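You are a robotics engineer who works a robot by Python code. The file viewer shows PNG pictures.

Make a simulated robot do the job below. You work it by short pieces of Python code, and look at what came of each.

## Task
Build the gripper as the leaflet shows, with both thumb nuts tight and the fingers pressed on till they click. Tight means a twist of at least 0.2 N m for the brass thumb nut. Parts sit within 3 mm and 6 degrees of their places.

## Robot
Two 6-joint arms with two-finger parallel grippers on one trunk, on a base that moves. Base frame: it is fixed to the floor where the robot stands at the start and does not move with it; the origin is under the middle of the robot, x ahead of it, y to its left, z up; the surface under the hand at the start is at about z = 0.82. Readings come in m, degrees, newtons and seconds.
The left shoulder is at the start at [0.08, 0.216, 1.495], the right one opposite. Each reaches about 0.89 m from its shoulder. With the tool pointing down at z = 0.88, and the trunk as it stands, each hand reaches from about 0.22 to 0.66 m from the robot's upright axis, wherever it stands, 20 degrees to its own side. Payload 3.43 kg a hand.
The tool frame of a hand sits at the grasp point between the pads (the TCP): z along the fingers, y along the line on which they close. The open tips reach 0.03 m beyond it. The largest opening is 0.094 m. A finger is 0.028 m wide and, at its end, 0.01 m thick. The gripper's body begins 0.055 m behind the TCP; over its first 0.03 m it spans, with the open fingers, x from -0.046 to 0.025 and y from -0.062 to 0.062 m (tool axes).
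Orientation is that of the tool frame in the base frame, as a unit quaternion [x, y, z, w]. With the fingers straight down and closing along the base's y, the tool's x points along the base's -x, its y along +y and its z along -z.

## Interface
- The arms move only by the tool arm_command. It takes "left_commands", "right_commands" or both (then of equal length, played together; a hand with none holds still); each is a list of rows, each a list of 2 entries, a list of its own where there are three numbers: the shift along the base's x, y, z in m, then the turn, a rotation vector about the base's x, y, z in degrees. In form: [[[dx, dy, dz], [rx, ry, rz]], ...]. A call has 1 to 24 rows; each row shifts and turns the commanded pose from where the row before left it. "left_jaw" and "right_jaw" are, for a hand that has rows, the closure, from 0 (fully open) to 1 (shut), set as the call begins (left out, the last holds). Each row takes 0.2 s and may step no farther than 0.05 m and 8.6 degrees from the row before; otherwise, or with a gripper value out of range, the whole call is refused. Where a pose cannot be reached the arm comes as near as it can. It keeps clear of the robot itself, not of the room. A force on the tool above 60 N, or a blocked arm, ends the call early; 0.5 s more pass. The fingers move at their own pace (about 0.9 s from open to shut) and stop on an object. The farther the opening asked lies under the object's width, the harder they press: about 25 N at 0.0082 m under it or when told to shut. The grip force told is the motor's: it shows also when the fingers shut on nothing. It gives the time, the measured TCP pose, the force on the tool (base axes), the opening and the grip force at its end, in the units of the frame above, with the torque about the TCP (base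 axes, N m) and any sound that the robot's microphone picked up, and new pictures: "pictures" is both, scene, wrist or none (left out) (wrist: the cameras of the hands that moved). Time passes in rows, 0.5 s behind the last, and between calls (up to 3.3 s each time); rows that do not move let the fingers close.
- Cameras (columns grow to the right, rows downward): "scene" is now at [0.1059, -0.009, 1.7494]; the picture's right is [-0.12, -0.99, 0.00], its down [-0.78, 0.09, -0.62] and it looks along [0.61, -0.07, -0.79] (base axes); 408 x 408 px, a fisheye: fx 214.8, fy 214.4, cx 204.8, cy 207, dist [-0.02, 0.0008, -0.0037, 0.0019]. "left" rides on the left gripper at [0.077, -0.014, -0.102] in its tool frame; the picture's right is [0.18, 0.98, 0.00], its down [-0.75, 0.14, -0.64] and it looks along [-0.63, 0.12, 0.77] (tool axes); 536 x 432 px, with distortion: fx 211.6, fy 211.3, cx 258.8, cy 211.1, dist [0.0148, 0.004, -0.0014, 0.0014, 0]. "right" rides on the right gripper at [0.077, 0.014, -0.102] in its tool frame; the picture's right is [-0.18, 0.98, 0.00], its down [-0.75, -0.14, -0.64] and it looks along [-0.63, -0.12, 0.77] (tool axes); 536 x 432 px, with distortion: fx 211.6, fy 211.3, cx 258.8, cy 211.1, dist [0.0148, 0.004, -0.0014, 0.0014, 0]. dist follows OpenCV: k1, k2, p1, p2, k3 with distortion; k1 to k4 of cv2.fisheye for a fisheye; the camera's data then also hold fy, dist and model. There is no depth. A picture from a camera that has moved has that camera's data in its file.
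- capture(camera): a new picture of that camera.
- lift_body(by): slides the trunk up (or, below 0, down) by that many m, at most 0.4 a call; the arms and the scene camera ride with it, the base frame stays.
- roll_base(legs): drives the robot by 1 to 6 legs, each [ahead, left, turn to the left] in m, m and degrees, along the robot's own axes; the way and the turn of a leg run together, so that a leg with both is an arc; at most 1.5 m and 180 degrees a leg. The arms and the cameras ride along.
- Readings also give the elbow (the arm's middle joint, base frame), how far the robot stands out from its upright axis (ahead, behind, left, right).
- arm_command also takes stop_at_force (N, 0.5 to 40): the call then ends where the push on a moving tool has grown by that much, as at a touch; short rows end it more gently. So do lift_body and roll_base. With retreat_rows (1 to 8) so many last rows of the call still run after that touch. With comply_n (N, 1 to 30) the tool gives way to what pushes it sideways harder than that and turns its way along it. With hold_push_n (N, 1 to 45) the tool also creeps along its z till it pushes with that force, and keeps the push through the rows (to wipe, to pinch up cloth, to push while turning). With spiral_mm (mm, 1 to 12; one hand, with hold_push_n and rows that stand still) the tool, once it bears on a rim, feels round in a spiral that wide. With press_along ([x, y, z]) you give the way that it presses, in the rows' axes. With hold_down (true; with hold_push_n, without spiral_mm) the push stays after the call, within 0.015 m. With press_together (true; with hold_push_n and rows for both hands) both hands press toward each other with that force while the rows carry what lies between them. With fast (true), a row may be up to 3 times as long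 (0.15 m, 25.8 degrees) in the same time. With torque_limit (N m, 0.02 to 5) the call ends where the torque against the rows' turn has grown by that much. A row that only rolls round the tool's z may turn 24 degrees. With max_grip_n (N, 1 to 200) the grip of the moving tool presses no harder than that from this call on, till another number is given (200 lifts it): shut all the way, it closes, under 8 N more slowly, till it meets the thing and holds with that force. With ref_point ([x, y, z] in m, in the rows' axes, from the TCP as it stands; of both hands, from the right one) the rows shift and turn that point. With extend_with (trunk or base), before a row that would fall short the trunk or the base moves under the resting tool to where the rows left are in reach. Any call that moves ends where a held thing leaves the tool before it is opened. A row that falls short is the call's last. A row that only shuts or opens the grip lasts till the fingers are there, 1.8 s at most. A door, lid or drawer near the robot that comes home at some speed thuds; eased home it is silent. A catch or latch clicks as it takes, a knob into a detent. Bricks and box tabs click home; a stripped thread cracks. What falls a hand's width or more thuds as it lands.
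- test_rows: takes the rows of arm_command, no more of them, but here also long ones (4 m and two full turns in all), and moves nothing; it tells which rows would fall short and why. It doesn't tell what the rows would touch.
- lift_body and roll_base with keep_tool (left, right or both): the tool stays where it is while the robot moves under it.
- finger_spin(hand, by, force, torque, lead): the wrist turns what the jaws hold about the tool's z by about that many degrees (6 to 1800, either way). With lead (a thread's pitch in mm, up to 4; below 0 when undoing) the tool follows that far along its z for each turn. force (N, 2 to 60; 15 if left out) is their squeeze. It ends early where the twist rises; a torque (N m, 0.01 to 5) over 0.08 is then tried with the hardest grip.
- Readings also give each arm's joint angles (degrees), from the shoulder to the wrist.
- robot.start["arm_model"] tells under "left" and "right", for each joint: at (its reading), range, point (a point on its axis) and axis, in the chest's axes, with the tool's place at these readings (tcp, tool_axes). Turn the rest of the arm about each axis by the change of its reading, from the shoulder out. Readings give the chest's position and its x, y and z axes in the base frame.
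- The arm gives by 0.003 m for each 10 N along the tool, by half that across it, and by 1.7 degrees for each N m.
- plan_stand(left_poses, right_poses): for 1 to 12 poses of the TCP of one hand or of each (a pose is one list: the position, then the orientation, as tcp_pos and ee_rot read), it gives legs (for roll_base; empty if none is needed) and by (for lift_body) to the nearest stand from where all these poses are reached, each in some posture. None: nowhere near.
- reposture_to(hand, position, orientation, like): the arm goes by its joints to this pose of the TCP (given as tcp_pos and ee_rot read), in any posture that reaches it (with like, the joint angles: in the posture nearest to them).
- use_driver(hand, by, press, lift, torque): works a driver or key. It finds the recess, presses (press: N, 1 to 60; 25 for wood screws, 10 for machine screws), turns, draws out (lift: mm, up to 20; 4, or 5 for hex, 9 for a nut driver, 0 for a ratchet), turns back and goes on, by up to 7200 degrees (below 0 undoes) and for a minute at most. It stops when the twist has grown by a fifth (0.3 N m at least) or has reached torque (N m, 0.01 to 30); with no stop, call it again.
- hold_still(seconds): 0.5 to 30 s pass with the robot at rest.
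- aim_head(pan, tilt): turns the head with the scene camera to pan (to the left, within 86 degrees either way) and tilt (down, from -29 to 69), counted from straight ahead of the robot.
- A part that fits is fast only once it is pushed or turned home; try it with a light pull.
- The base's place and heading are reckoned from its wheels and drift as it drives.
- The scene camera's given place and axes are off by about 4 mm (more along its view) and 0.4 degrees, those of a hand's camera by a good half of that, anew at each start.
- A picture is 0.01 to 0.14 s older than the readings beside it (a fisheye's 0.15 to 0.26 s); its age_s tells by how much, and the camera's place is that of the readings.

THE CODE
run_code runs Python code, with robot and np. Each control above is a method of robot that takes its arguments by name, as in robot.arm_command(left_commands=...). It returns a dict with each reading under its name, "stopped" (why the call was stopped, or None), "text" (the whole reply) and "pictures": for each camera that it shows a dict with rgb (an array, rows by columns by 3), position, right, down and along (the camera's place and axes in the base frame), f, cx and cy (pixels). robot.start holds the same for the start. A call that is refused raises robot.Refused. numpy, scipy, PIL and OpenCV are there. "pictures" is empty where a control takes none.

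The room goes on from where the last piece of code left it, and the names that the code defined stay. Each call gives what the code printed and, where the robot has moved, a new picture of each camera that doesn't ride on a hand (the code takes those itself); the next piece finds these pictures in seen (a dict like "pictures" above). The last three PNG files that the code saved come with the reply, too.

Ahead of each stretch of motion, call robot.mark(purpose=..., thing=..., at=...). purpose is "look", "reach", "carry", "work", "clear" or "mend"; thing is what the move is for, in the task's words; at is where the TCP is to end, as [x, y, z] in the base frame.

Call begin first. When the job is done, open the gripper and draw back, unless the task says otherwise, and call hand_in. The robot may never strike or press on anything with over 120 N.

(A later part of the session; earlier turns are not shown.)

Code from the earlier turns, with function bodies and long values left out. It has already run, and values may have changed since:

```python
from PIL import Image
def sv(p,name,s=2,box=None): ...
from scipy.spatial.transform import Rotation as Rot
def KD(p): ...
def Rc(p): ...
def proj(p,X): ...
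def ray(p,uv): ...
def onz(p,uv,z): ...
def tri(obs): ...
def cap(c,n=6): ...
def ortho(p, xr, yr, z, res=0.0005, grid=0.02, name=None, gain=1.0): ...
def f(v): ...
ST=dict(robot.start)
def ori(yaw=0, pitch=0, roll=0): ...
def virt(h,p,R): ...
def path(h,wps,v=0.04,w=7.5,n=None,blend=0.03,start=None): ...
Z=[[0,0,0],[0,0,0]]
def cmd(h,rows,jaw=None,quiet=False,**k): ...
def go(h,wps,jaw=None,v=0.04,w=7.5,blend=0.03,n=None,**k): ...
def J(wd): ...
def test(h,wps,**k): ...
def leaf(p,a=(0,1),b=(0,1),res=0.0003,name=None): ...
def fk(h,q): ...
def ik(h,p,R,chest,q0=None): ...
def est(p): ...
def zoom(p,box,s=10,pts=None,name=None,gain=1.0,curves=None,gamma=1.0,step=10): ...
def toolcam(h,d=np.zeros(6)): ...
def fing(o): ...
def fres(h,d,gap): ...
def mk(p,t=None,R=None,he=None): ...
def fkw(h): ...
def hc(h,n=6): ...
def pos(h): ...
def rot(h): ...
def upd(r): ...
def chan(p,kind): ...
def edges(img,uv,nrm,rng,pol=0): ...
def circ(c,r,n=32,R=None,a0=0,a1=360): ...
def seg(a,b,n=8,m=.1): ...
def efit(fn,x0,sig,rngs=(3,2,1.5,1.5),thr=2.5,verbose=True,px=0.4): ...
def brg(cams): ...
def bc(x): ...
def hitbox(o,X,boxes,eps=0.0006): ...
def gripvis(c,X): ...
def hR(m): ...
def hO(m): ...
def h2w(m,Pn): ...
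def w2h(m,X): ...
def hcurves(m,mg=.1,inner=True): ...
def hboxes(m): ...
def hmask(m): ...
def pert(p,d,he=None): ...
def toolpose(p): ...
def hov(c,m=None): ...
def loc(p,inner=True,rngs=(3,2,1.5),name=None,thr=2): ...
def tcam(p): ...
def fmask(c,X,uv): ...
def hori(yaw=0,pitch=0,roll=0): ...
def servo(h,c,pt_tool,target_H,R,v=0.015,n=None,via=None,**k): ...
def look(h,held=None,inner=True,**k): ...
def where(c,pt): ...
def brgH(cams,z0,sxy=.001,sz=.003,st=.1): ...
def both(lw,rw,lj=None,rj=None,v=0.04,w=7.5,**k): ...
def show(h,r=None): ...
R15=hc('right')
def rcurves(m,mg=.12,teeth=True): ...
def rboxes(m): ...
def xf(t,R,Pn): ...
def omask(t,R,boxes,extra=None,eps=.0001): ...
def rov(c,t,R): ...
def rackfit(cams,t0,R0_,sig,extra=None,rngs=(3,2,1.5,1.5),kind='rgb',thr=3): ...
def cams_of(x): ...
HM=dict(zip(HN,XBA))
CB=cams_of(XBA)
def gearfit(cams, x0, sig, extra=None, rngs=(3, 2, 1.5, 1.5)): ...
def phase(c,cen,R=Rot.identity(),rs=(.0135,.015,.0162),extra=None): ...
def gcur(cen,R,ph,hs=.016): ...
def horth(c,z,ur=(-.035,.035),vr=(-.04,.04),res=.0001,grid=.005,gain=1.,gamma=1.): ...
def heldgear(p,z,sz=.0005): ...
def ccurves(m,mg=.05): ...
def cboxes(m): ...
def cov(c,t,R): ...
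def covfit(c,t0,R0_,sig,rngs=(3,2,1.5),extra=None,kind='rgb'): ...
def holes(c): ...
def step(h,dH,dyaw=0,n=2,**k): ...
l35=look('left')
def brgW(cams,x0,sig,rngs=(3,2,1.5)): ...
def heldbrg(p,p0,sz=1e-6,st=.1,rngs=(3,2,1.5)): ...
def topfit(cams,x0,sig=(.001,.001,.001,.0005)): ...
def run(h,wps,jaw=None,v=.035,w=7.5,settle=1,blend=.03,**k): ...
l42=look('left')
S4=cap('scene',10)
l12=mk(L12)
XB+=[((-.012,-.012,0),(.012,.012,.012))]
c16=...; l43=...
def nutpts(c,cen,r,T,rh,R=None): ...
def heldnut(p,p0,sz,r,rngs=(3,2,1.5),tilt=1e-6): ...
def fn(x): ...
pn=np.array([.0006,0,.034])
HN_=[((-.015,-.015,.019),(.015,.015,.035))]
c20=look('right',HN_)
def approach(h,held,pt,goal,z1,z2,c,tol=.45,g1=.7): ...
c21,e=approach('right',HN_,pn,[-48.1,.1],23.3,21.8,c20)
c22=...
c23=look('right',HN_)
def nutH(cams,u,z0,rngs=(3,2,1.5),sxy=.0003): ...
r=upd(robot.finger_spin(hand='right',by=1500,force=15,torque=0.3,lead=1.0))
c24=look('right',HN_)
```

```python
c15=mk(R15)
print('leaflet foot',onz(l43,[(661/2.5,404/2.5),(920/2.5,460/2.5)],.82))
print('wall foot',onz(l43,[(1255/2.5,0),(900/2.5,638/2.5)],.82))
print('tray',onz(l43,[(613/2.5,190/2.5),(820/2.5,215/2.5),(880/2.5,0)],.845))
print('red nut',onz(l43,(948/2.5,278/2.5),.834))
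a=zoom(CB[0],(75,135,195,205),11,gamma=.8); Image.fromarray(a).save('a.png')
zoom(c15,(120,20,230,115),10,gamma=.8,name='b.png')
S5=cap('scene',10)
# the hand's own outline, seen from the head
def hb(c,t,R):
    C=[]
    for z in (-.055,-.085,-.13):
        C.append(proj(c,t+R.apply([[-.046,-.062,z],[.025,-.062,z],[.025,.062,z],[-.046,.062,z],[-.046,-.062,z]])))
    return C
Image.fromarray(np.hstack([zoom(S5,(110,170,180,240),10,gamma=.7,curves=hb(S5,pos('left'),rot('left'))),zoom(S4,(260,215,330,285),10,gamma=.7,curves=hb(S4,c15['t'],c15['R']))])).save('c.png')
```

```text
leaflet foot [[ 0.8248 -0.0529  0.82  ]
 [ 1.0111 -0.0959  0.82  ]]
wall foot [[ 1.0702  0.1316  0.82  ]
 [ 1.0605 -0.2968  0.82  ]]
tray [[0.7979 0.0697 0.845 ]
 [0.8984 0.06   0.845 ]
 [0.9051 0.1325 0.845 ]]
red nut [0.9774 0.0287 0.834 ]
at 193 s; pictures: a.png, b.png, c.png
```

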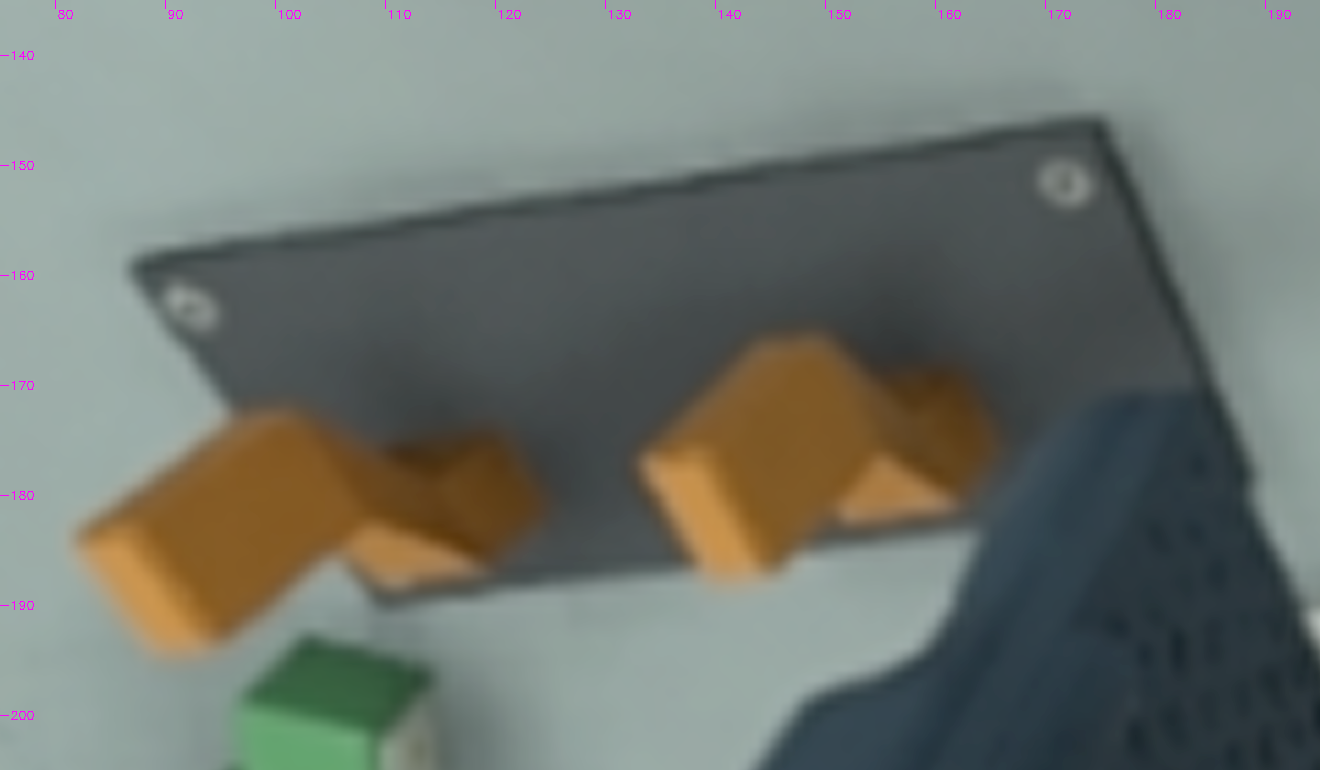

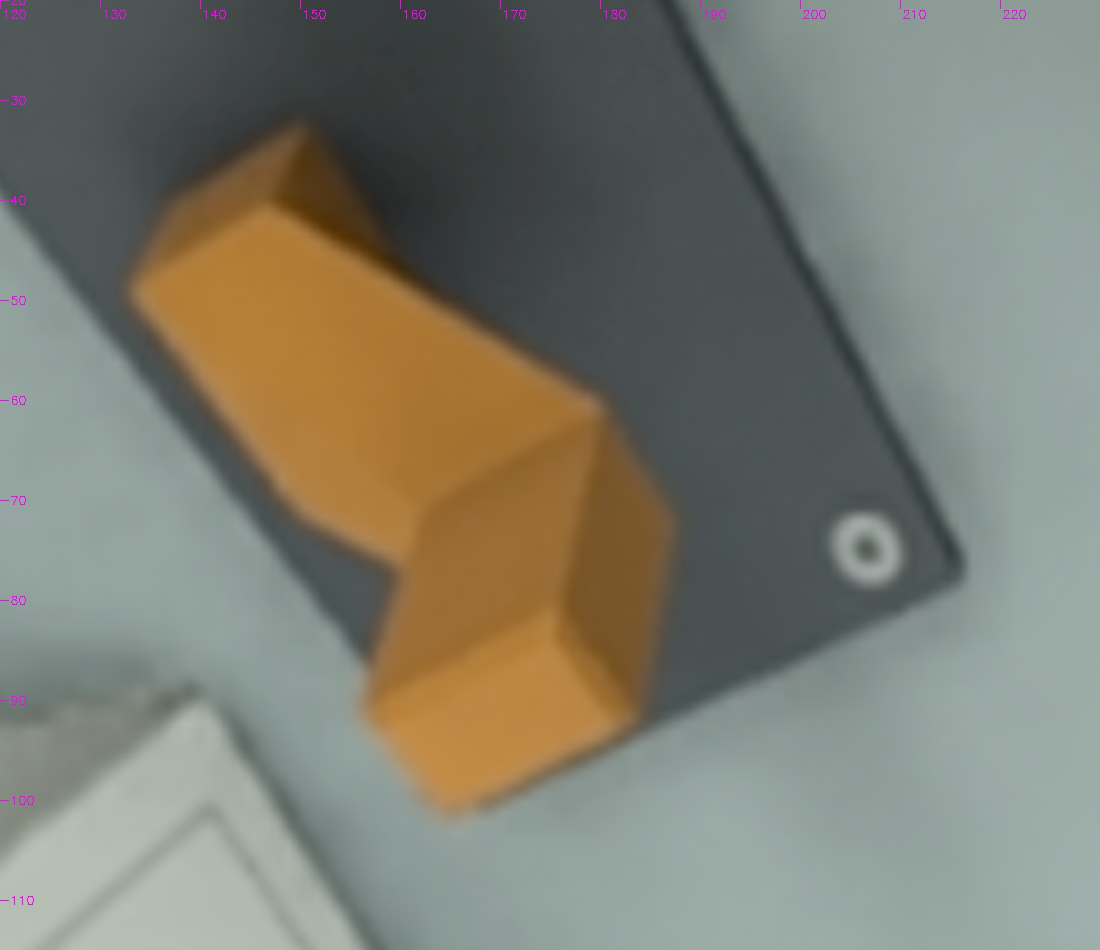

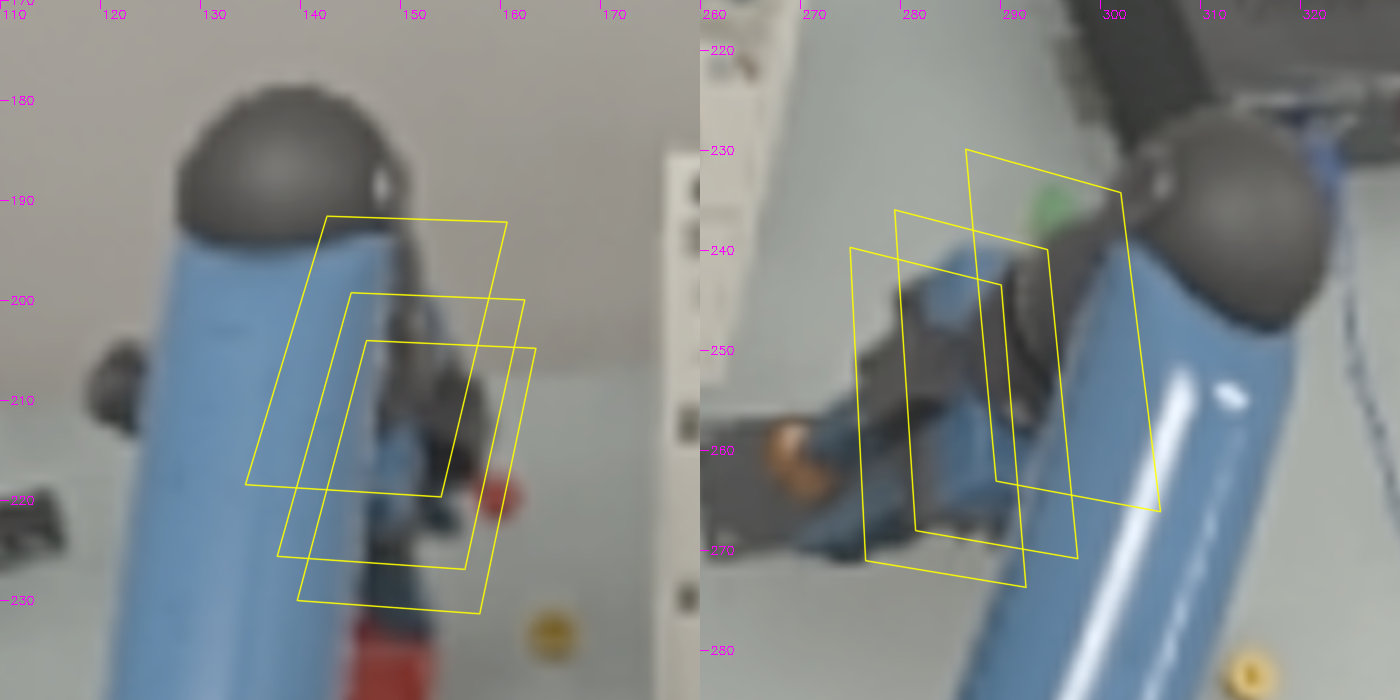

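```python
print(tri([(CB[0],(139.5,182)),(c15,(170,92))]))
N1=np.array([.8895,-.0015,.8338])
p=pos('right')
lw=[((N1[0],N1[1],1.045),ori(-103))]
rw=[(p+[0,0,.055],None),((0.58,-0.38,1.03),ori(10,12)),((0.60,-0.53,1.105),ori(0,27))]
n_=max(len(path('left',lw)),len(path('right',rw)))
t=robot.test_rows(left_commands=path('left',lw,n=n_),right_commands=path('right',rw,n=n_)); print(t['text'])
if 'every row' in t['text']:
    robot.mark(purpose='reach',thing='brass thumb nut',at=[N1[0],N1[1],0.854])
    both(lw,rw)
    R25=hc('right'); c25=mk(R25)
    r=upd(robot.lift_body(by=-0.15)); show('left',r); show('right'); print(ST['chest position'])
    L44=hc('left'); l44=mk(L44); R26=hc('right'); c26=mk(R26)
    x44=heldnut(L44,l44['R'].inv().apply(N1-l44['t']),.001,.0123,rngs=(5,3,2,1.5)); print(l44['t']+l44['R'].apply(x44[:3]))
    sv(L44,'a.png',2,(0,0,536,300)); sv(R25,'b.png',2.5,(0,0,536,260)); sv(R26,'c.png',2.5,(0,0,536,260))
```

```text
(array([ 0.6507, -0.4719,  0.9066]), [array([-0.02, -0.07]), array([-0.1 ,  0.08])])
every row is in reach
left t 195.5 p [ 0.8895 -0.0033  1.0448] ypr [-103.1     0.25   -0.2 ] F [-0.4, 0.0, 0.3] T [0.0, -0.01, 0.04] open 0.0399 grip 0.0 q [-9.9, 45.4, 0.0, 48.2, -0.2, -93.8, -93.3] stopped None
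right t 195.5 p [ 0.5996 -0.5294  1.1036] ypr [ -0.17 -27.     0.21] F [0.1, 0.5, 0.3] T [0.01, -0.02, 0.01] open 0.0387 grip 0.1 q [43.2, -4.3, 0.0, 130.0, 18.8, -104.7, -34.8] stopped None
  tcp [ 0.5998 -0.5304  1.104 ] cam [ 0.6017 -0.5297  1.1035] fk [ 0.5995 -0.5284  1.1033]
left t 197.8 p [ 0.8904 -0.0041  0.8953] ypr [-103.15    0.22   -0.11] F [-0.2, -0.8, -0.1] T [-0.01, 0.03, 0.0] open 0.0399 grip 0.0 q [-9.9, 45.4, 0.0, 48.3, -0.2, -93.8, -93.4] stopped None
right t 197.8 p [ 0.6001 -0.5303  0.9548] ypr [ -0.3  -26.99   0.09] F [0.3, 0.1, 0.0] T [0.0, -0.04, 0.02] open 0.0387 grip 0.0 q [43.2, -4.2, 0.0, 130.2, 18.7, -104.8, -34.6] stopped None
[0.2164, -0.1177, 1.3449]
  tcp [ 0.8908 -0.0041  0.8948] cam [ 0.8893 -0.0045  0.8966] fk [ 0.89   -0.004   0.8957]
  tcp [ 0.5998 -0.5296  0.9544] cam [ 0.602  -0.5303  0.954 ] fk [ 0.6004 -0.5309  0.9552]
  fit n [76] med [0.12]
  nut in tool [ 1.33 -1.1  61.56  5.6   2.73 -0.   -0.  ] [0.37 0.09 0.7  0.44 0.09 0.   0.  ]
[ 0.8892 -0.0024  0.8342]
at 198 s; pictures: scene, a.png, b.png, c.png
```

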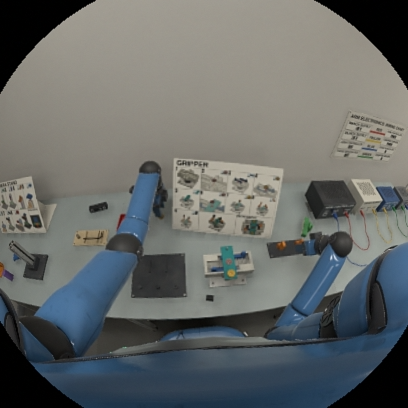

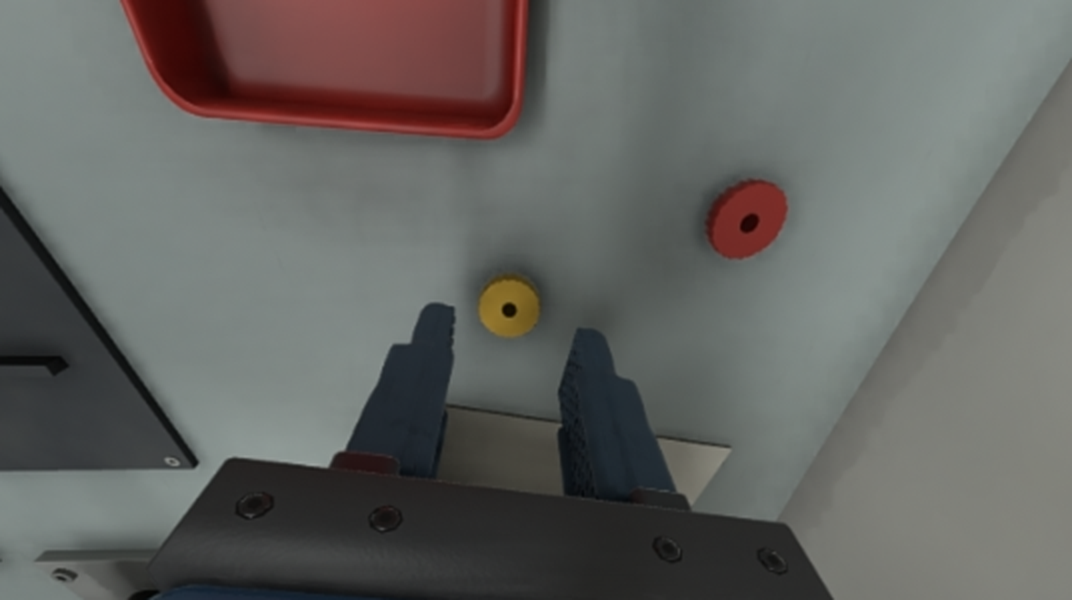

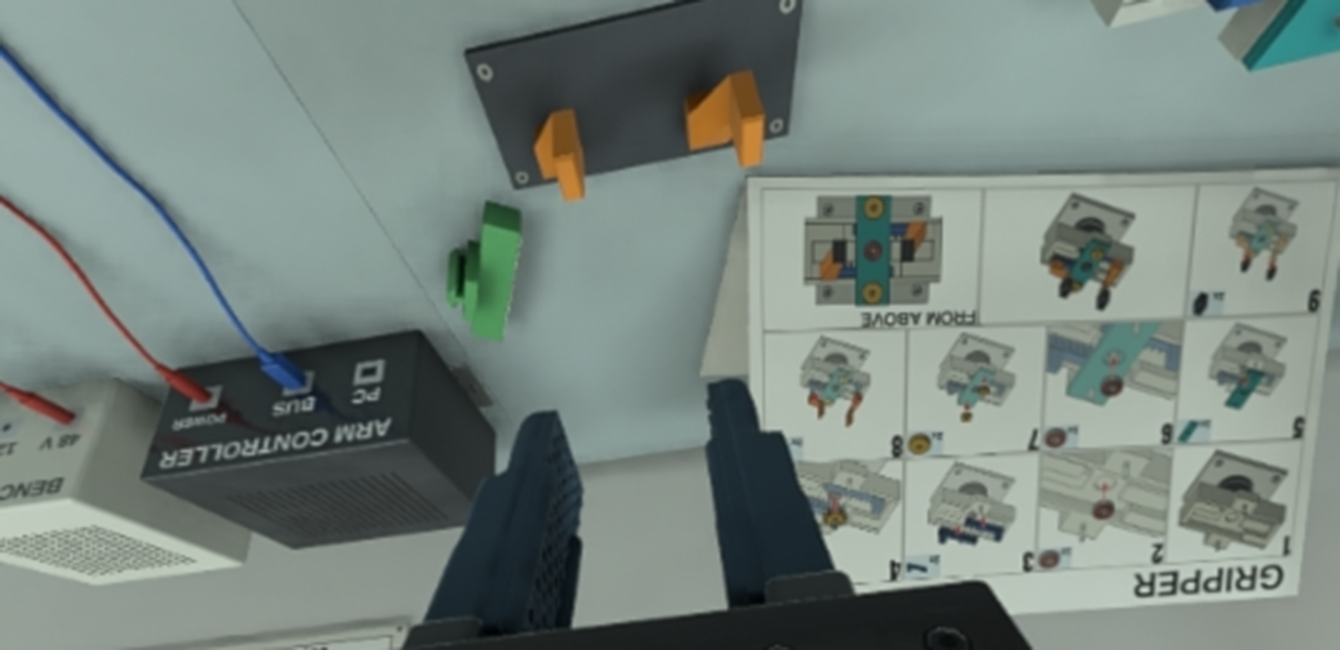

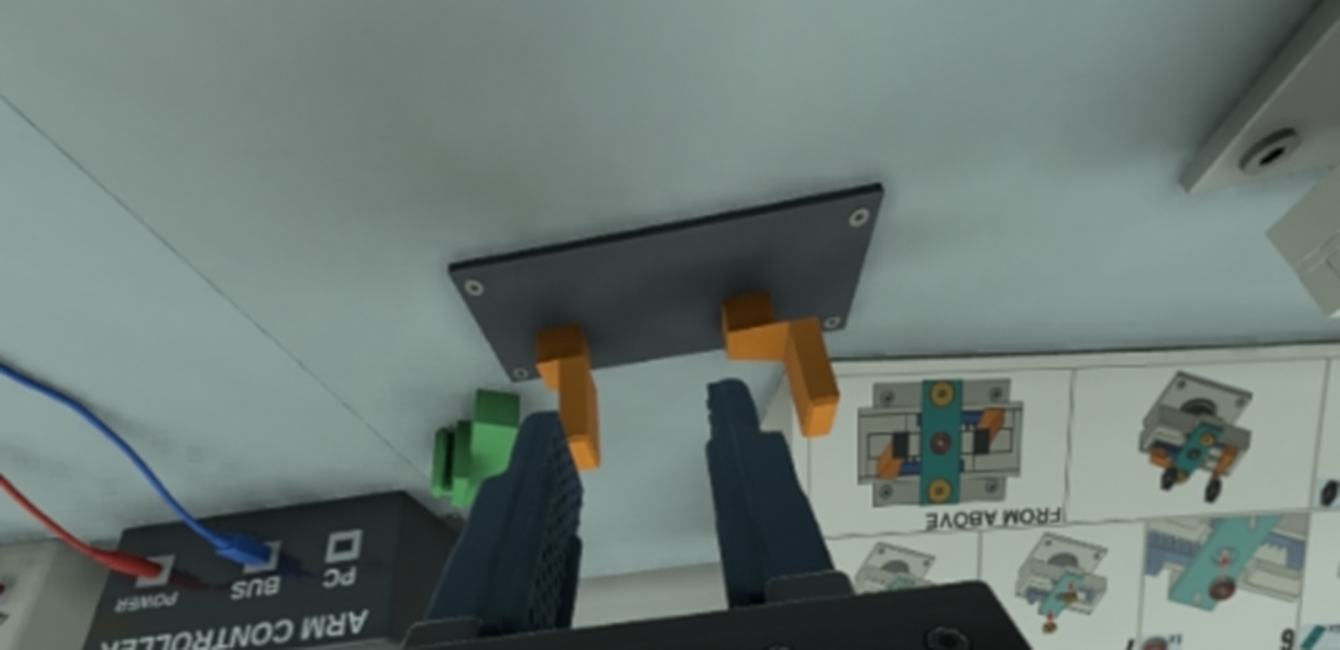

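```python
run('left',[((0.8892,-0.0024,0.875),ori(-103)),((0.8892,-0.0024,0.8545),None)],v=0.014,blend=.008)
L45=hc('left'); x45=heldnut(L45,[0,0,.0205],.002,.0123,rngs=(4,3,2,1.5))
assert np.abs(x45[:2]).max()<.004
cmd('left',[[rot('left').apply([x45[0]*.85,x45[1]*.85,0]).tolist(),[0,0,0]],Z,Z],jaw=1,max_grip_n=20)
L46=hc('left'); x46=heldnut(L46,[0,0,x45[2]],.0004,.0123)
zoom(L46,(215,140,300,215),8,gamma=.7,name='a.png')
```

```text
left t 199.2 p [ 0.8883 -0.0024  0.8538] ypr [-103.09   -0.28   -0.12] F [-0.5, -0.2, -0.6] T [0.03, 0.01, 0.02] open 0.0399 grip 0.1 q [-9.6, 46.3, 0.0, 39.1, 0.3, -85.6, -93.6] stopped None
  tcp [ 0.8887 -0.0025  0.8534] cam [ 0.8878 -0.0019  0.8544] fk [ 0.888  -0.0022  0.8542]
  fit n [72] med [0.15]
  nut in tool [ 1.53  0.54 19.31  7.66  2.75 -0.    0.  ] [0.45 0.09 0.64 0.37 0.08 0.   0.  ]
left t 200.3 p [ 0.8891 -0.0016  0.8543] ypr [-103.09   -0.2     0.38] F [1.3, 0.8, 0.0] T [0.02, 0.03, -0.01] open 0.0252 grip 18.5 q [-9.5, 45.9, 0.0, 40.0, 0.3, -85.5, -93.7] stopped None
   extra {'left_mean force': [-0.18, 0.25, -0.26], 'right_mean force': [0.05, -0.03, 0.02]}
  tcp [ 0.889  -0.0018  0.8537] cam [ 0.8874 -0.0015  0.8545] fk [ 0.8893 -0.0014  0.8549]
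  fit n [60] med [0.12]
  nut in tool [ 0.03 -0.12 19.53  7.81  2.83 -0.    0.  ] [0.26 0.08 0.36 0.29 0.08 0.   0.  ]
at 200 s; pictures: scene, a.png
```

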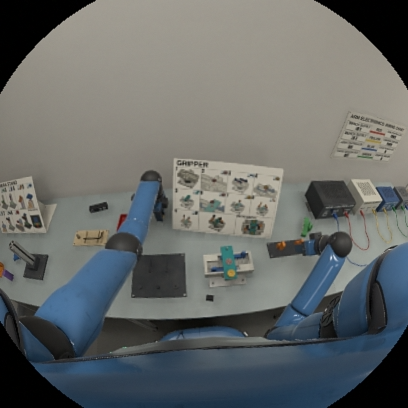

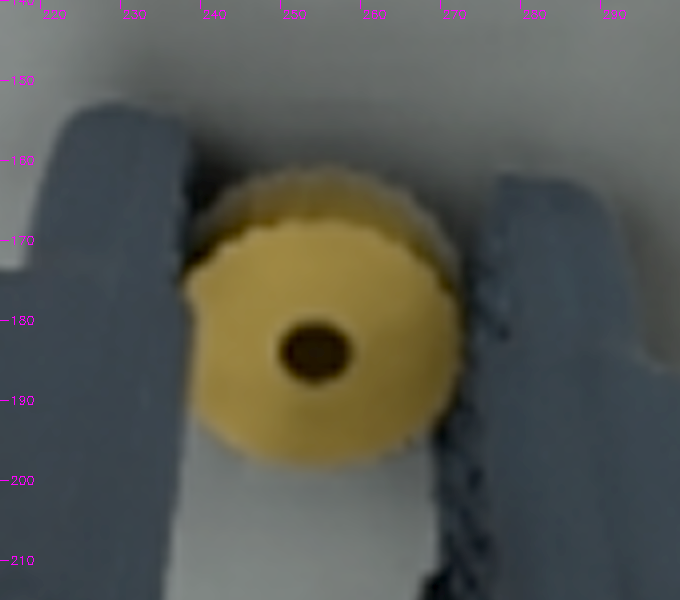

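```python
robot.mark(purpose='carry',thing='brass thumb nut',at=h2w(HM,[.048,0,.046]).tolist())
r=upd(robot.lift_body(by=0.15)); show('left',r); print(ST['chest position'])
pn=np.array([-.0002,-.0001,.034]); tg=h2w(HM,[.048,0,.028])-hori(0).apply(pn)
XB+=[((-.062,-.014,0),(-.034,.014,.024))]
run('left',[((0.78,0.01,1.0),ori(-80)),((tg[0],tg[1],1.0),hori(0)),(tg,None)],v=.038,blend=.05)
l47=look('left',HN_); heldnut(l47,[0,0,.0199],1e-5,.0123); print(where(l47,pn))
zoom(l47,(120,0,400,230),4,gamma=.7,name='a.png',curves=hov(l47),step=20)
```

```text
left t 202.6 p [ 0.8902 -0.0003  1.0044] ypr [-103.09   -0.2     0.37] F [-0.6, -0.1, 0.0] T [-0.01, 0.0, 0.01] open 0.0249 grip 18.9 q [-9.4, 46.1, 0.0, 39.6, 0.3, -85.3, -93.8] stopped None
[0.2174, -0.1169, 1.4955]
left t 206.3 p [ 0.6524 -0.2491  0.9702] ypr [-1.79 -0.1  -0.27] F [0.0, -0.6, -0.3] T [-0.02, -0.01, 0.03] open 0.0249 grip 18.2 q [-44.3, 23.2, 0.0, 73.1, 0.1, -96.1, 42.5] stopped None
  tcp [ 0.6521 -0.2499  0.9701] cam [ 0.6528 -0.249   0.9702] fk [ 0.6528 -0.2482  0.9703]
  fit n [147] med [0.16]
  loc d [-0.18  0.18 -0.62  0.19  1.4   0.36] sd [0.11 0.13 0.11] tcp in H [45.89  0.37 60.64] ypr [ 0.12 -0.02 -0.22]
  fit n [66] med [0.17]
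  nut in tool [-0.14 -0.13 19.9   7.92  2.86  0.    0.  ] [0.08 0.06 0.01 0.25 0.08 0.   0.  ]
[46.1   0.13 26.64]
at 206 s; pictures: scene, a.png
```

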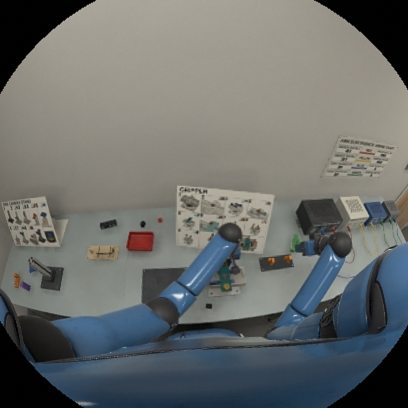

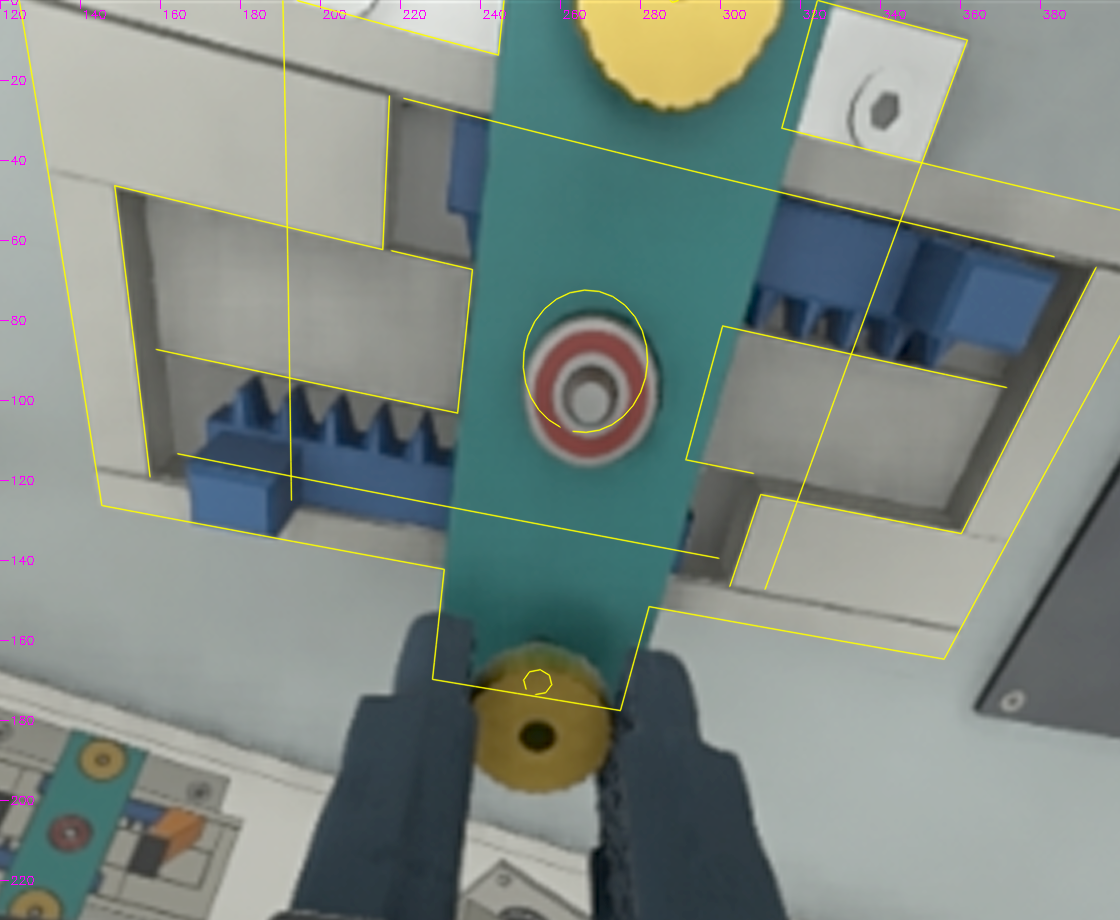

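```python
l48,e=approach('left',HN_,pn,[48.1,-.1],23.0,21.5,l47)
if np.linalg.norm(e)<0.9:
    r=cmd('left',[[hR(HM).apply([*(e*.0006),-.001]).tolist(),[0,0,0]]]+[[[0,0,-0.001],[0,0,0]]]*13,stop_at_force=3.5)
    l49=look('left',HN_); print(where(l49,pn)); heldnut(l49,[0,0,.0199],1e-5,.0123); nutH([l49],.048,.026)
```

```text
left t 207.1 p [ 0.654  -0.2493  0.9675] ypr [-1.84 -0.08 -0.24] F [0.2, -0.2, -0.4] T [-0.01, 0.04, -0.02] open 0.0249 grip 18.3 q [-44.2, 23.6, 0.0, 72.2, 0.1, -95.5, 42.3] stopped None
  tcp [ 0.6529 -0.2491  0.9663] cam [ 0.6527 -0.2503  0.9677] fk [ 0.6551 -0.2496  0.9688]
  fit n [145] med [0.13]
  loc d [ 0.02  0.32 -0.85  0.82  0.44  0.41] sd [0.12 0.13 0.12] tcp in H [47.43 -0.27 58.06] ypr [ 0.05 -0.08 -0.19]
[47.68 -0.48 24.06]
left t 207.7 p [ 0.6549 -0.2498  0.9644] ypr [-1.84 -0.14 -0.3 ] F [0.2, -0.3, -0.1] T [0.01, 0.02, 0.02] open 0.0249 grip 17.8 q [-44.2, 23.6, 0.0, 71.5, 0.1, -94.8, 42.3] stopped None
  tcp [ 0.6548 -0.2502  0.964 ] cam [ 0.6525 -0.2509  0.964 ] fk [ 0.655  -0.2495  0.9649]
  fit n [140] med [0.13]
  loc d [ 0.12  0.44 -0.73  0.08  0.11  0.23] sd [0.11 0.12 0.11] tcp in H [47.94 -0.51 54.71] ypr [ 0.05 -0.14 -0.24]
[48.22 -0.75 20.71]
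left t 210.4 p [ 0.6549 -0.2496  0.9562] ypr [-1.84  0.08 -0.22] F [-0.4, 0.3, -0.3] T [-0.02, 0.0, -0.01] open 0.0249 grip 18.1 q [-44.1, 23.8, 0.0, 69.8, 0.2, -93.5, 42.2] stopped stopped in row 11 (left hand): the force on the tool changed by as much as was asked; the commanded pose now lies on the row's line, as far along as the tool got
  tcp [ 0.6546 -0.2501  0.9552] cam [ 0.6548 -0.2486  0.9558] fk [ 0.6552 -0.249   0.9572]
  fit n [141] med [0.12]
  loc d [-0.53  0.38 -0.78  0.06 -0.16  0.29] sd [0.1  0.11 0.11] tcp in H [47.9   0.27 46.61] ypr [ 0.03  0.04 -0.2 ]
[48.08  0.06 12.61]
  fit n [59] med [0.18]
  nut in tool [ 0.25 -0.12 19.9   6.17  2.82 -0.    0.  ] [0.08 0.07 0.01 0.26 0.09 0.   0.  ]
  fit n [53] med [0.16]
  nut top in H [48.18  0.16 25.92] [0.27 0.08 0.39]
at 210 s; pictures: scene
```

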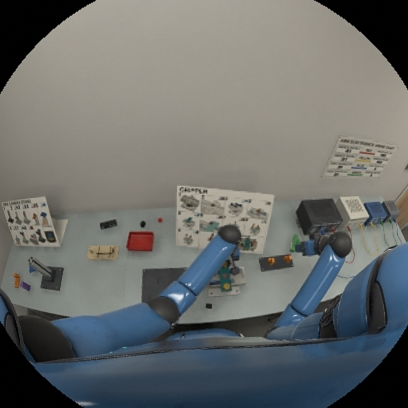

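```python
robot.mark(purpose='work',thing='brass thumb nut',at=h2w(HM,[.048,0,.041]).tolist())
r=upd(robot.finger_spin(hand='left',by=1800,force=15,torque=0.3,lead=1.0)); show('left',r)
l50=look('left',HN_); nutH([l50],.048,.0225)
zoom(l50,(120,0,400,240),4,gamma=.7,name='a.png',step=20)
```

```text
left t 280.3 p [ 0.6545 -0.2496  0.9512] ypr [-35.2   -0.47  -0.12] F [-0.7, -0.6, -0.3] T [-0.01, -0.02, 0.01] open 0.0395 grip 0.1 q [-44.2, 23.6, 0.0, 69.2, 0.0, -92.4, 8.9] stopped the twist at the wrist rose to the torque asked for
   extra {'left_mean force': [0.49, -0.26, 0.42], 'right_mean force': [0.13, 0.06, 0.05], 'fingers rolled': 1465.0, 'strokes': 12}
  tcp [ 0.654  -0.2503  0.9503] cam [ 0.6537 -0.2511  0.9519] fk [ 0.655  -0.2489  0.9522]
  fit n [129] med [0.14]
  loc d [ 0.4   0.21 -0.27  0.3  -0.44  0.5 ] sd [0.1  0.1  0.12] tcp in H [48.29 -0.53 42.38] ypr [-33.33  -0.46  -0.04]
  fit n [68] med [0.23]
  nut top in H [48.19 -0.12 22.02] [0.23 0.11 0.36]
at 280 s; pictures: scene, a.png
```

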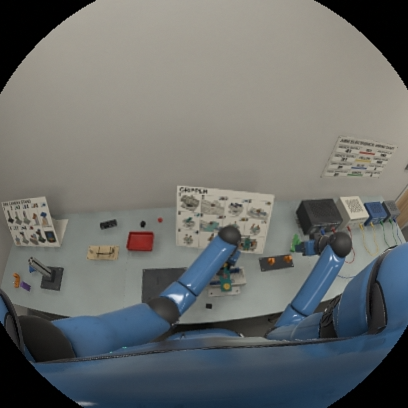

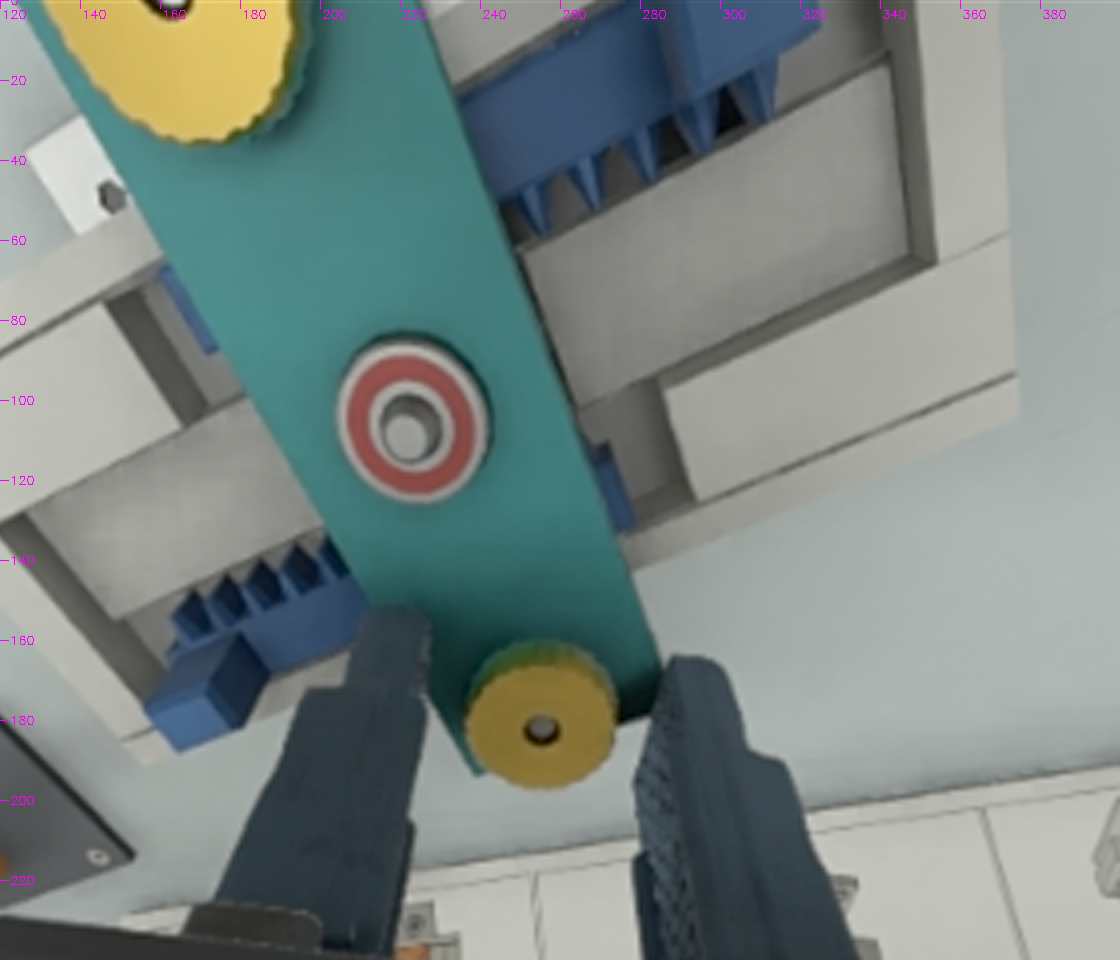

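```python
XB+=[((.062,-.014,0),(.034,.014,.024))]
FN=['su','sv','sh','bu','bv','bw','bt','b0','b1']
FM=dict(zip(FN,[.008,.010,.022,-.0237,.013,.010,.005,.046,.080]))
def boxedges(lo,hi,mg=.12,n=6,bottom=True):
    q=[(lo[0],lo[1]),(hi[0],lo[1]),(hi[0],hi[1]),(lo[0],hi[1])]; C=[]
    for i in range(4):
        C+=[seg((*q[i],hi[2]),(*q[(i+1)%4],hi[2]),n,mg),seg((*q[i],lo[2]),(*q[i],hi[2]),n+2,mg)]
        if bottom: C+=[seg((*q[i],lo[2]),(*q[(i+1)%4],lo[2]),n,mg)]
    return C
def fbx(m): return [(np.array((-m['su'],-m['sv'],0)),np.array((m['su'],m['sv'],m['sh']))),(np.array((m['bu']-m['bw'],m['bv']-m['bt'],m['b0'])),np.array((m['bu']+m['bw'],m['bv']+m['bt'],m['b1'])))]
def fboxes(m):
    B=fbx(m); (a0,a1),(b0,b1)=B
    for k in range(8):
        f_=(k+.5)/8; lo=a0*(1-f_)+b0*f_+.001; hi=a1*(1-f_)+b1*f_-.001; lo[2]=a1[2]+(b0[2]-a1[2])*k/8; hi[2]=a1[2]+(b0[2]-a1[2])*(k+1)/8; B.append((lo,hi))
    return B
def fcurves(m,mg=.12):
    B=fbx(m); C=boxedges(*B[0],mg)+boxedges(*B[1],mg)
    for i in (0,1):
        for j in (0,1): C.append(seg((B[0][i][0],B[0][j][1],m['sh']),(B[1][i][0],B[1][j][1],m['b0']),6,mg))
    return C
fc=[c15,c25,c26,CB[0],c16]
def fn(x):
    m=dict(zip(FN,x)); o=[]; n=len(FN); P_=np.vstack(fcurves(m))
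    for k,c in enumerate(fc):
        for j in (0,1):
            if j==1 and k in (0,4): continue
            t=np.r_[x[n+2*j:n+2*j+2],x[n+4]]+x[n+7+3*k:n+10+3*k]; R=Rot.from_euler('z',x[n+5+j]); o.append((c,'rgb',xf(t,R,P_),omask(t,R,fboxes(m))))
    return o
x,sd=efit(fn,np.r_[[FM[k] for k in FN],.674,-.4857,.6718,-.5557,.826,-.032,-.032,np.zeros(15)],np.r_[.001,.001,.003,.001,.001,.001,.001,.004,.002,[.003]*4,.002,.02,.02,[.0007]*15],rngs=(5,4,3,2,1.5,1.5),thr=3)
FM=dict(zip(FN,x)); print({k:(round(float(v)*1000,2),round(float(s_)*1000,2)) for k,v,s_ in zip(FN,x,sd)}); print(x[9:14],np.degrees(x[14:16]),x[16:].reshape(-1,3)*1000)
xF=x.copy(); FA=np.r_[x[9:11],x[13]]; FB=np.r_[x[11:13],x[13]]
def fov(c,t,R): return [proj(c,xf(t,R,k)[:,:3]) for k in fcurves(FM,0)]
Rz=lambda a:Rot.from_euler('z',a)
zoom(c15,(120,20,230,115),8,gamma=.8,name='a.png',curves=fov(c15,FA+x[16:19],Rz(x[14])))
zoom(c26,(200,105,350,200),9,gamma=.8,name='b.png',curves=fov(c26,FA+x[22:25],Rz(x[14]))+fov(c26,FB+x[22:25],Rz(x[15])))
def postfit(cams,sgn):
    t0=h2w(HM,[.024*sgn,-.055*sgn,-.0138]); R0_=hR(HM)*Rot.from_euler('z',-90*sgn,degrees=True)
    lo,hi=np.array([-.007,-.005,.012]),np.array([.007,.005,.0322]); P_=np.vstack(boxedges(lo,hi))
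    def fn(x): 
        t=t0+x[:3]; return [(c,'blue',xf(t,R0_,P_),omask(t,R0_,[(lo,hi)])) for c in cams]
    x,sd=efit(fn,np.zeros(3),[.001,.002,.0005],thr=2); w=w2h(HM,t0+x)*1000; print('post',w,sd*1000); return w
PF=postfit([l47,l49,l50,c20,c22,l42],1); PN=postfit([l47,l49,c23,l42,l35],-1)
Image.fromarray(horth(l47,.0184,ur=(-.045,.045),vr=(-.075,.075),res=.00012,gamma=.7,grid=.005)).save('c.png')
```

```text
fit n [108, 108, 32, 101, 21, 90, 30, 0] med [0.3, 0.2, 0.43, 0.17, 0.35, 0.23, 0.57, None]
{'su': (8.63, 0.11), 'sv': (10.24, 0.09), 'sh': (18.8, 0.33), 'bu': (-26.51, 0.22), 'bv': (12.96, 0.16), 'bw': (10.14, 0.08), 'bt': (5.07, 0.05), 'b0': (43.9, 0.38), 'b1': (78.06, 0.42)}
[ 0.6773 -0.4849  0.6748 -0.56    0.8276] [-1.5065 -4.8709] [[ 0.2975 -0.8619 -0.1737]
 [-0.3854  1.2426 -0.2055]
 [-0.2189 -0.624   0.349 ]
 [ 0.6449  0.0532  0.2216]
 [ 0.      0.      0.    ]]
  fit n [52, 53, 33, 53, 53, 11] med [0.29, 0.31, 0.42, 0.34, 0.34, 0.37]
post [ 24.5926 -55.3687 -13.6315] [0.0561 0.0342 0.1055]
  fit n [50, 51, 51, 47, 46] med [0.45, 0.35, 0.45, 0.49, 0.31]
post [-24.3435  53.8999 -13.2046] [0.0316 0.0484 0.1176]
at 280 s; pictures: a.png, b.png, c.png
```

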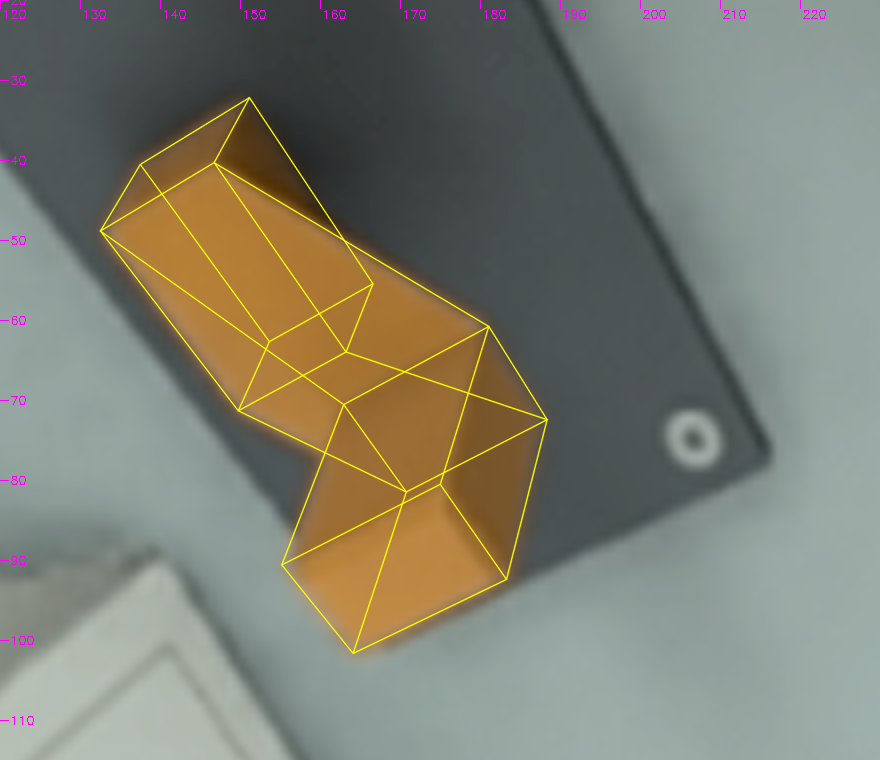

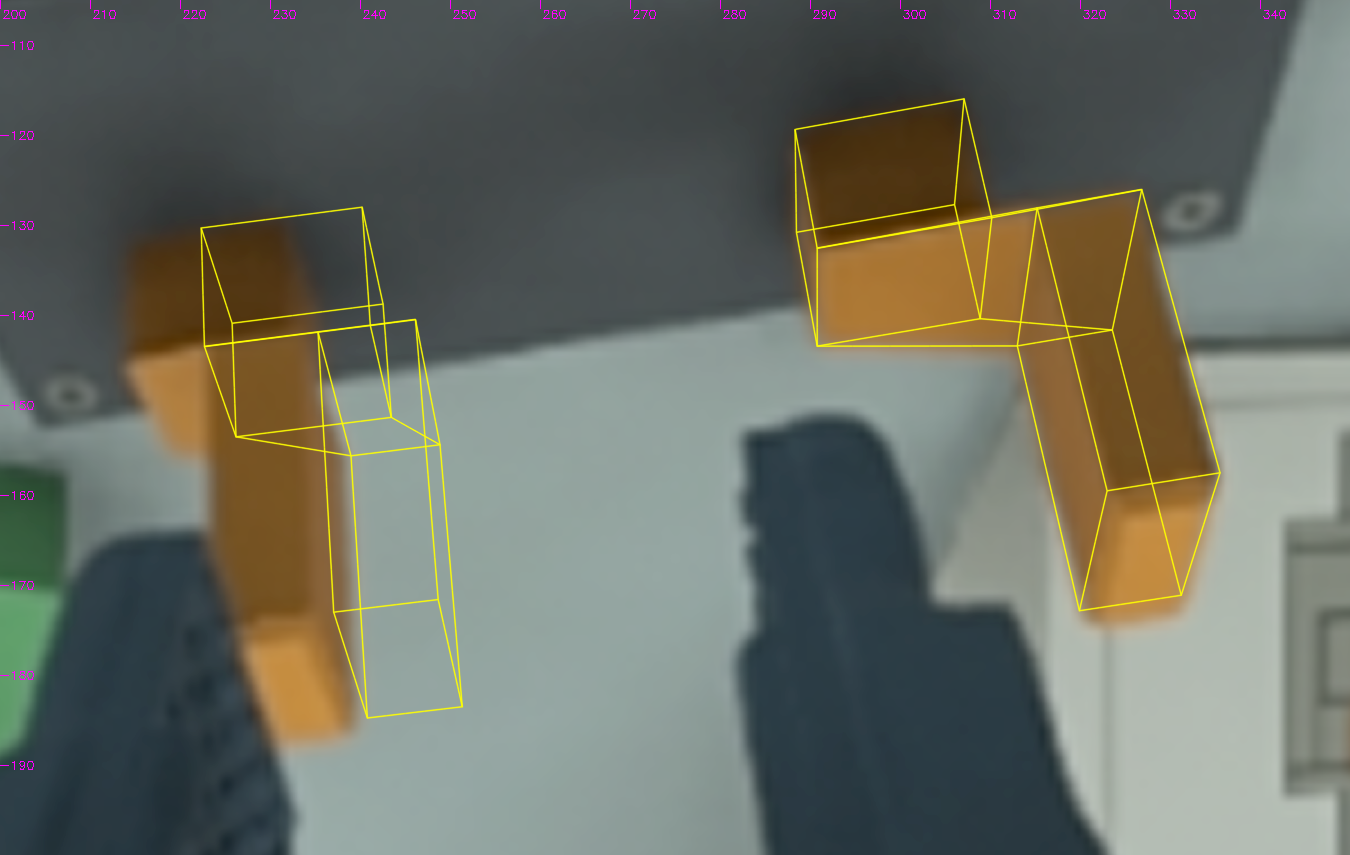

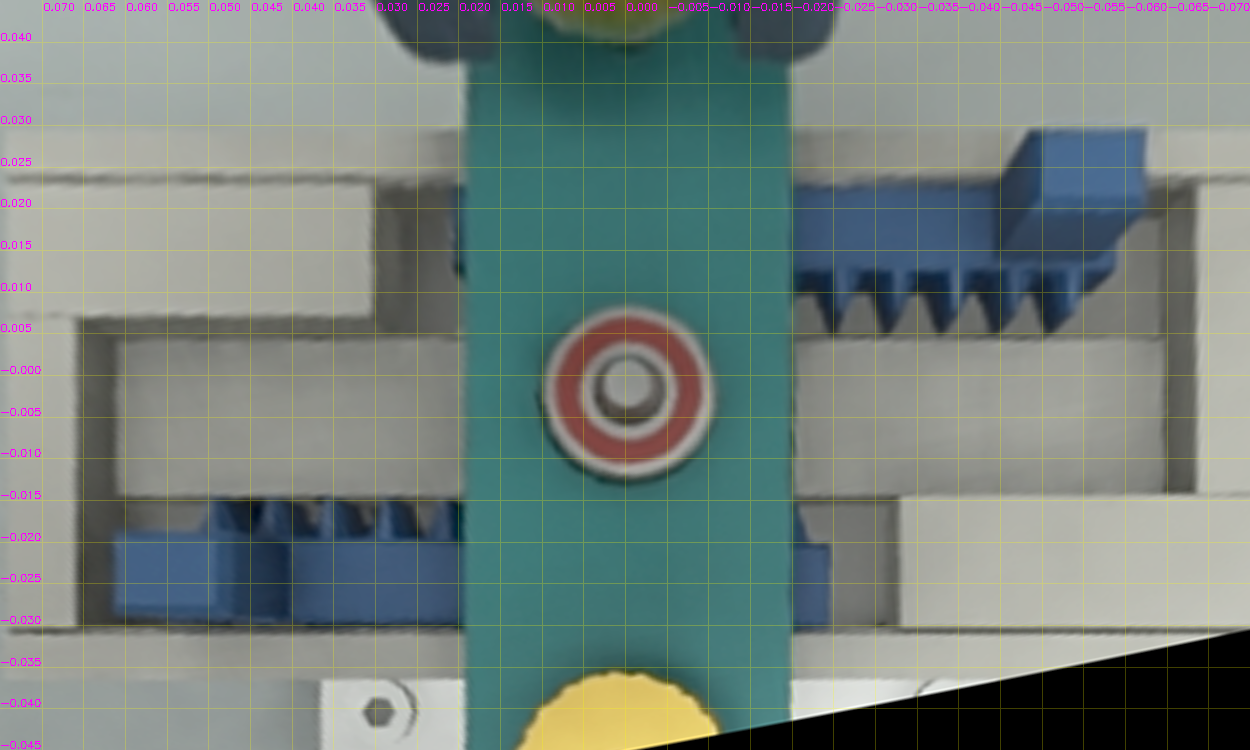

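```python
x0=xF.copy(); x0[11:13]=[.6745,-.5700]; x0[14:16]=-.032; x0[16:]=0
x,sd=efit(fn,x0,np.r_[.001,.001,.003,.002,.001,.001,.001,.004,.002,[.003]*4,.002,.02,.02,[.0007]*15],rngs=(3,2,1.5,1.5),thr=3)
FM=dict(zip(FN,x)); print({k:round(float(v)*1000,2) for k,v in zip(FN,x)}); print(x[9:14],np.degrees(x[14:16]))
xF=x.copy(); FA=np.r_[x[9:11],x[13]]; FB=np.r_[x[11:13],x[13]]
print(onz(l12,[(55.5,225),(82.5,233),(82.5,241),(56,234)],.851))
print(onz(CB[1],[(322,40),(337,24),(354,51),(338,65)],.851))
print(tri([(l12,(69,233)),(l43,(1009/2.5,42/2.5))]))
ims=[]
for c,P_ in ((l12,(.955,.125,.835)),(l43,(.955,.125,.835)),(CB[1],(.505,-.168,.835)),(CB[2],(.505,-.168,.835)),(c20,(.505,-.168,.835)),(c24,(.505,-.168,.835))):
    u,v=proj(c,P_)[0]; ims.append(zoom(c,(int(u)-30,int(v)-30,int(u)+30,int(v)+30),8,gamma=.5))
Image.fromarray(np.vstack([np.hstack(ims[:3]),np.hstack(ims[3:])])).save('a.png')
```

```text
fit n [107, 109, 78, 101, 87, 89, 99, 0] med [0.24, 0.26, 0.29, 0.18, 0.15, 0.24, 0.3, None]
{'su': 8.5, 'sv': 10.26, 'sh': 19.05, 'bu': -26.93, 'bv': 12.62, 'bw': 10.01, 'bt': 5.06, 'b0': 44.2, 'b1': 78.56}
[ 0.6776 -0.4849  0.6748 -0.5698  0.8272] [-1.9893 -1.7282]
[[0.9623 0.1038 0.851 ]
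 [0.9405 0.1141 0.851 ]
 [0.9462 0.1274 0.851 ]
 [0.9688 0.1178 0.851 ]]
[[ 0.5127 -0.1896  0.851 ]
 [ 0.4978 -0.1865  0.851 ]
 [ 0.5017 -0.1589  0.851 ]
 [ 0.5173 -0.163   0.851 ]]
(array([0.9603, 0.1203, 0.8464]), [array([-0.36, -0.03]), array([-0.22, -0.18])])
at 280 s; pictures: a.png
```

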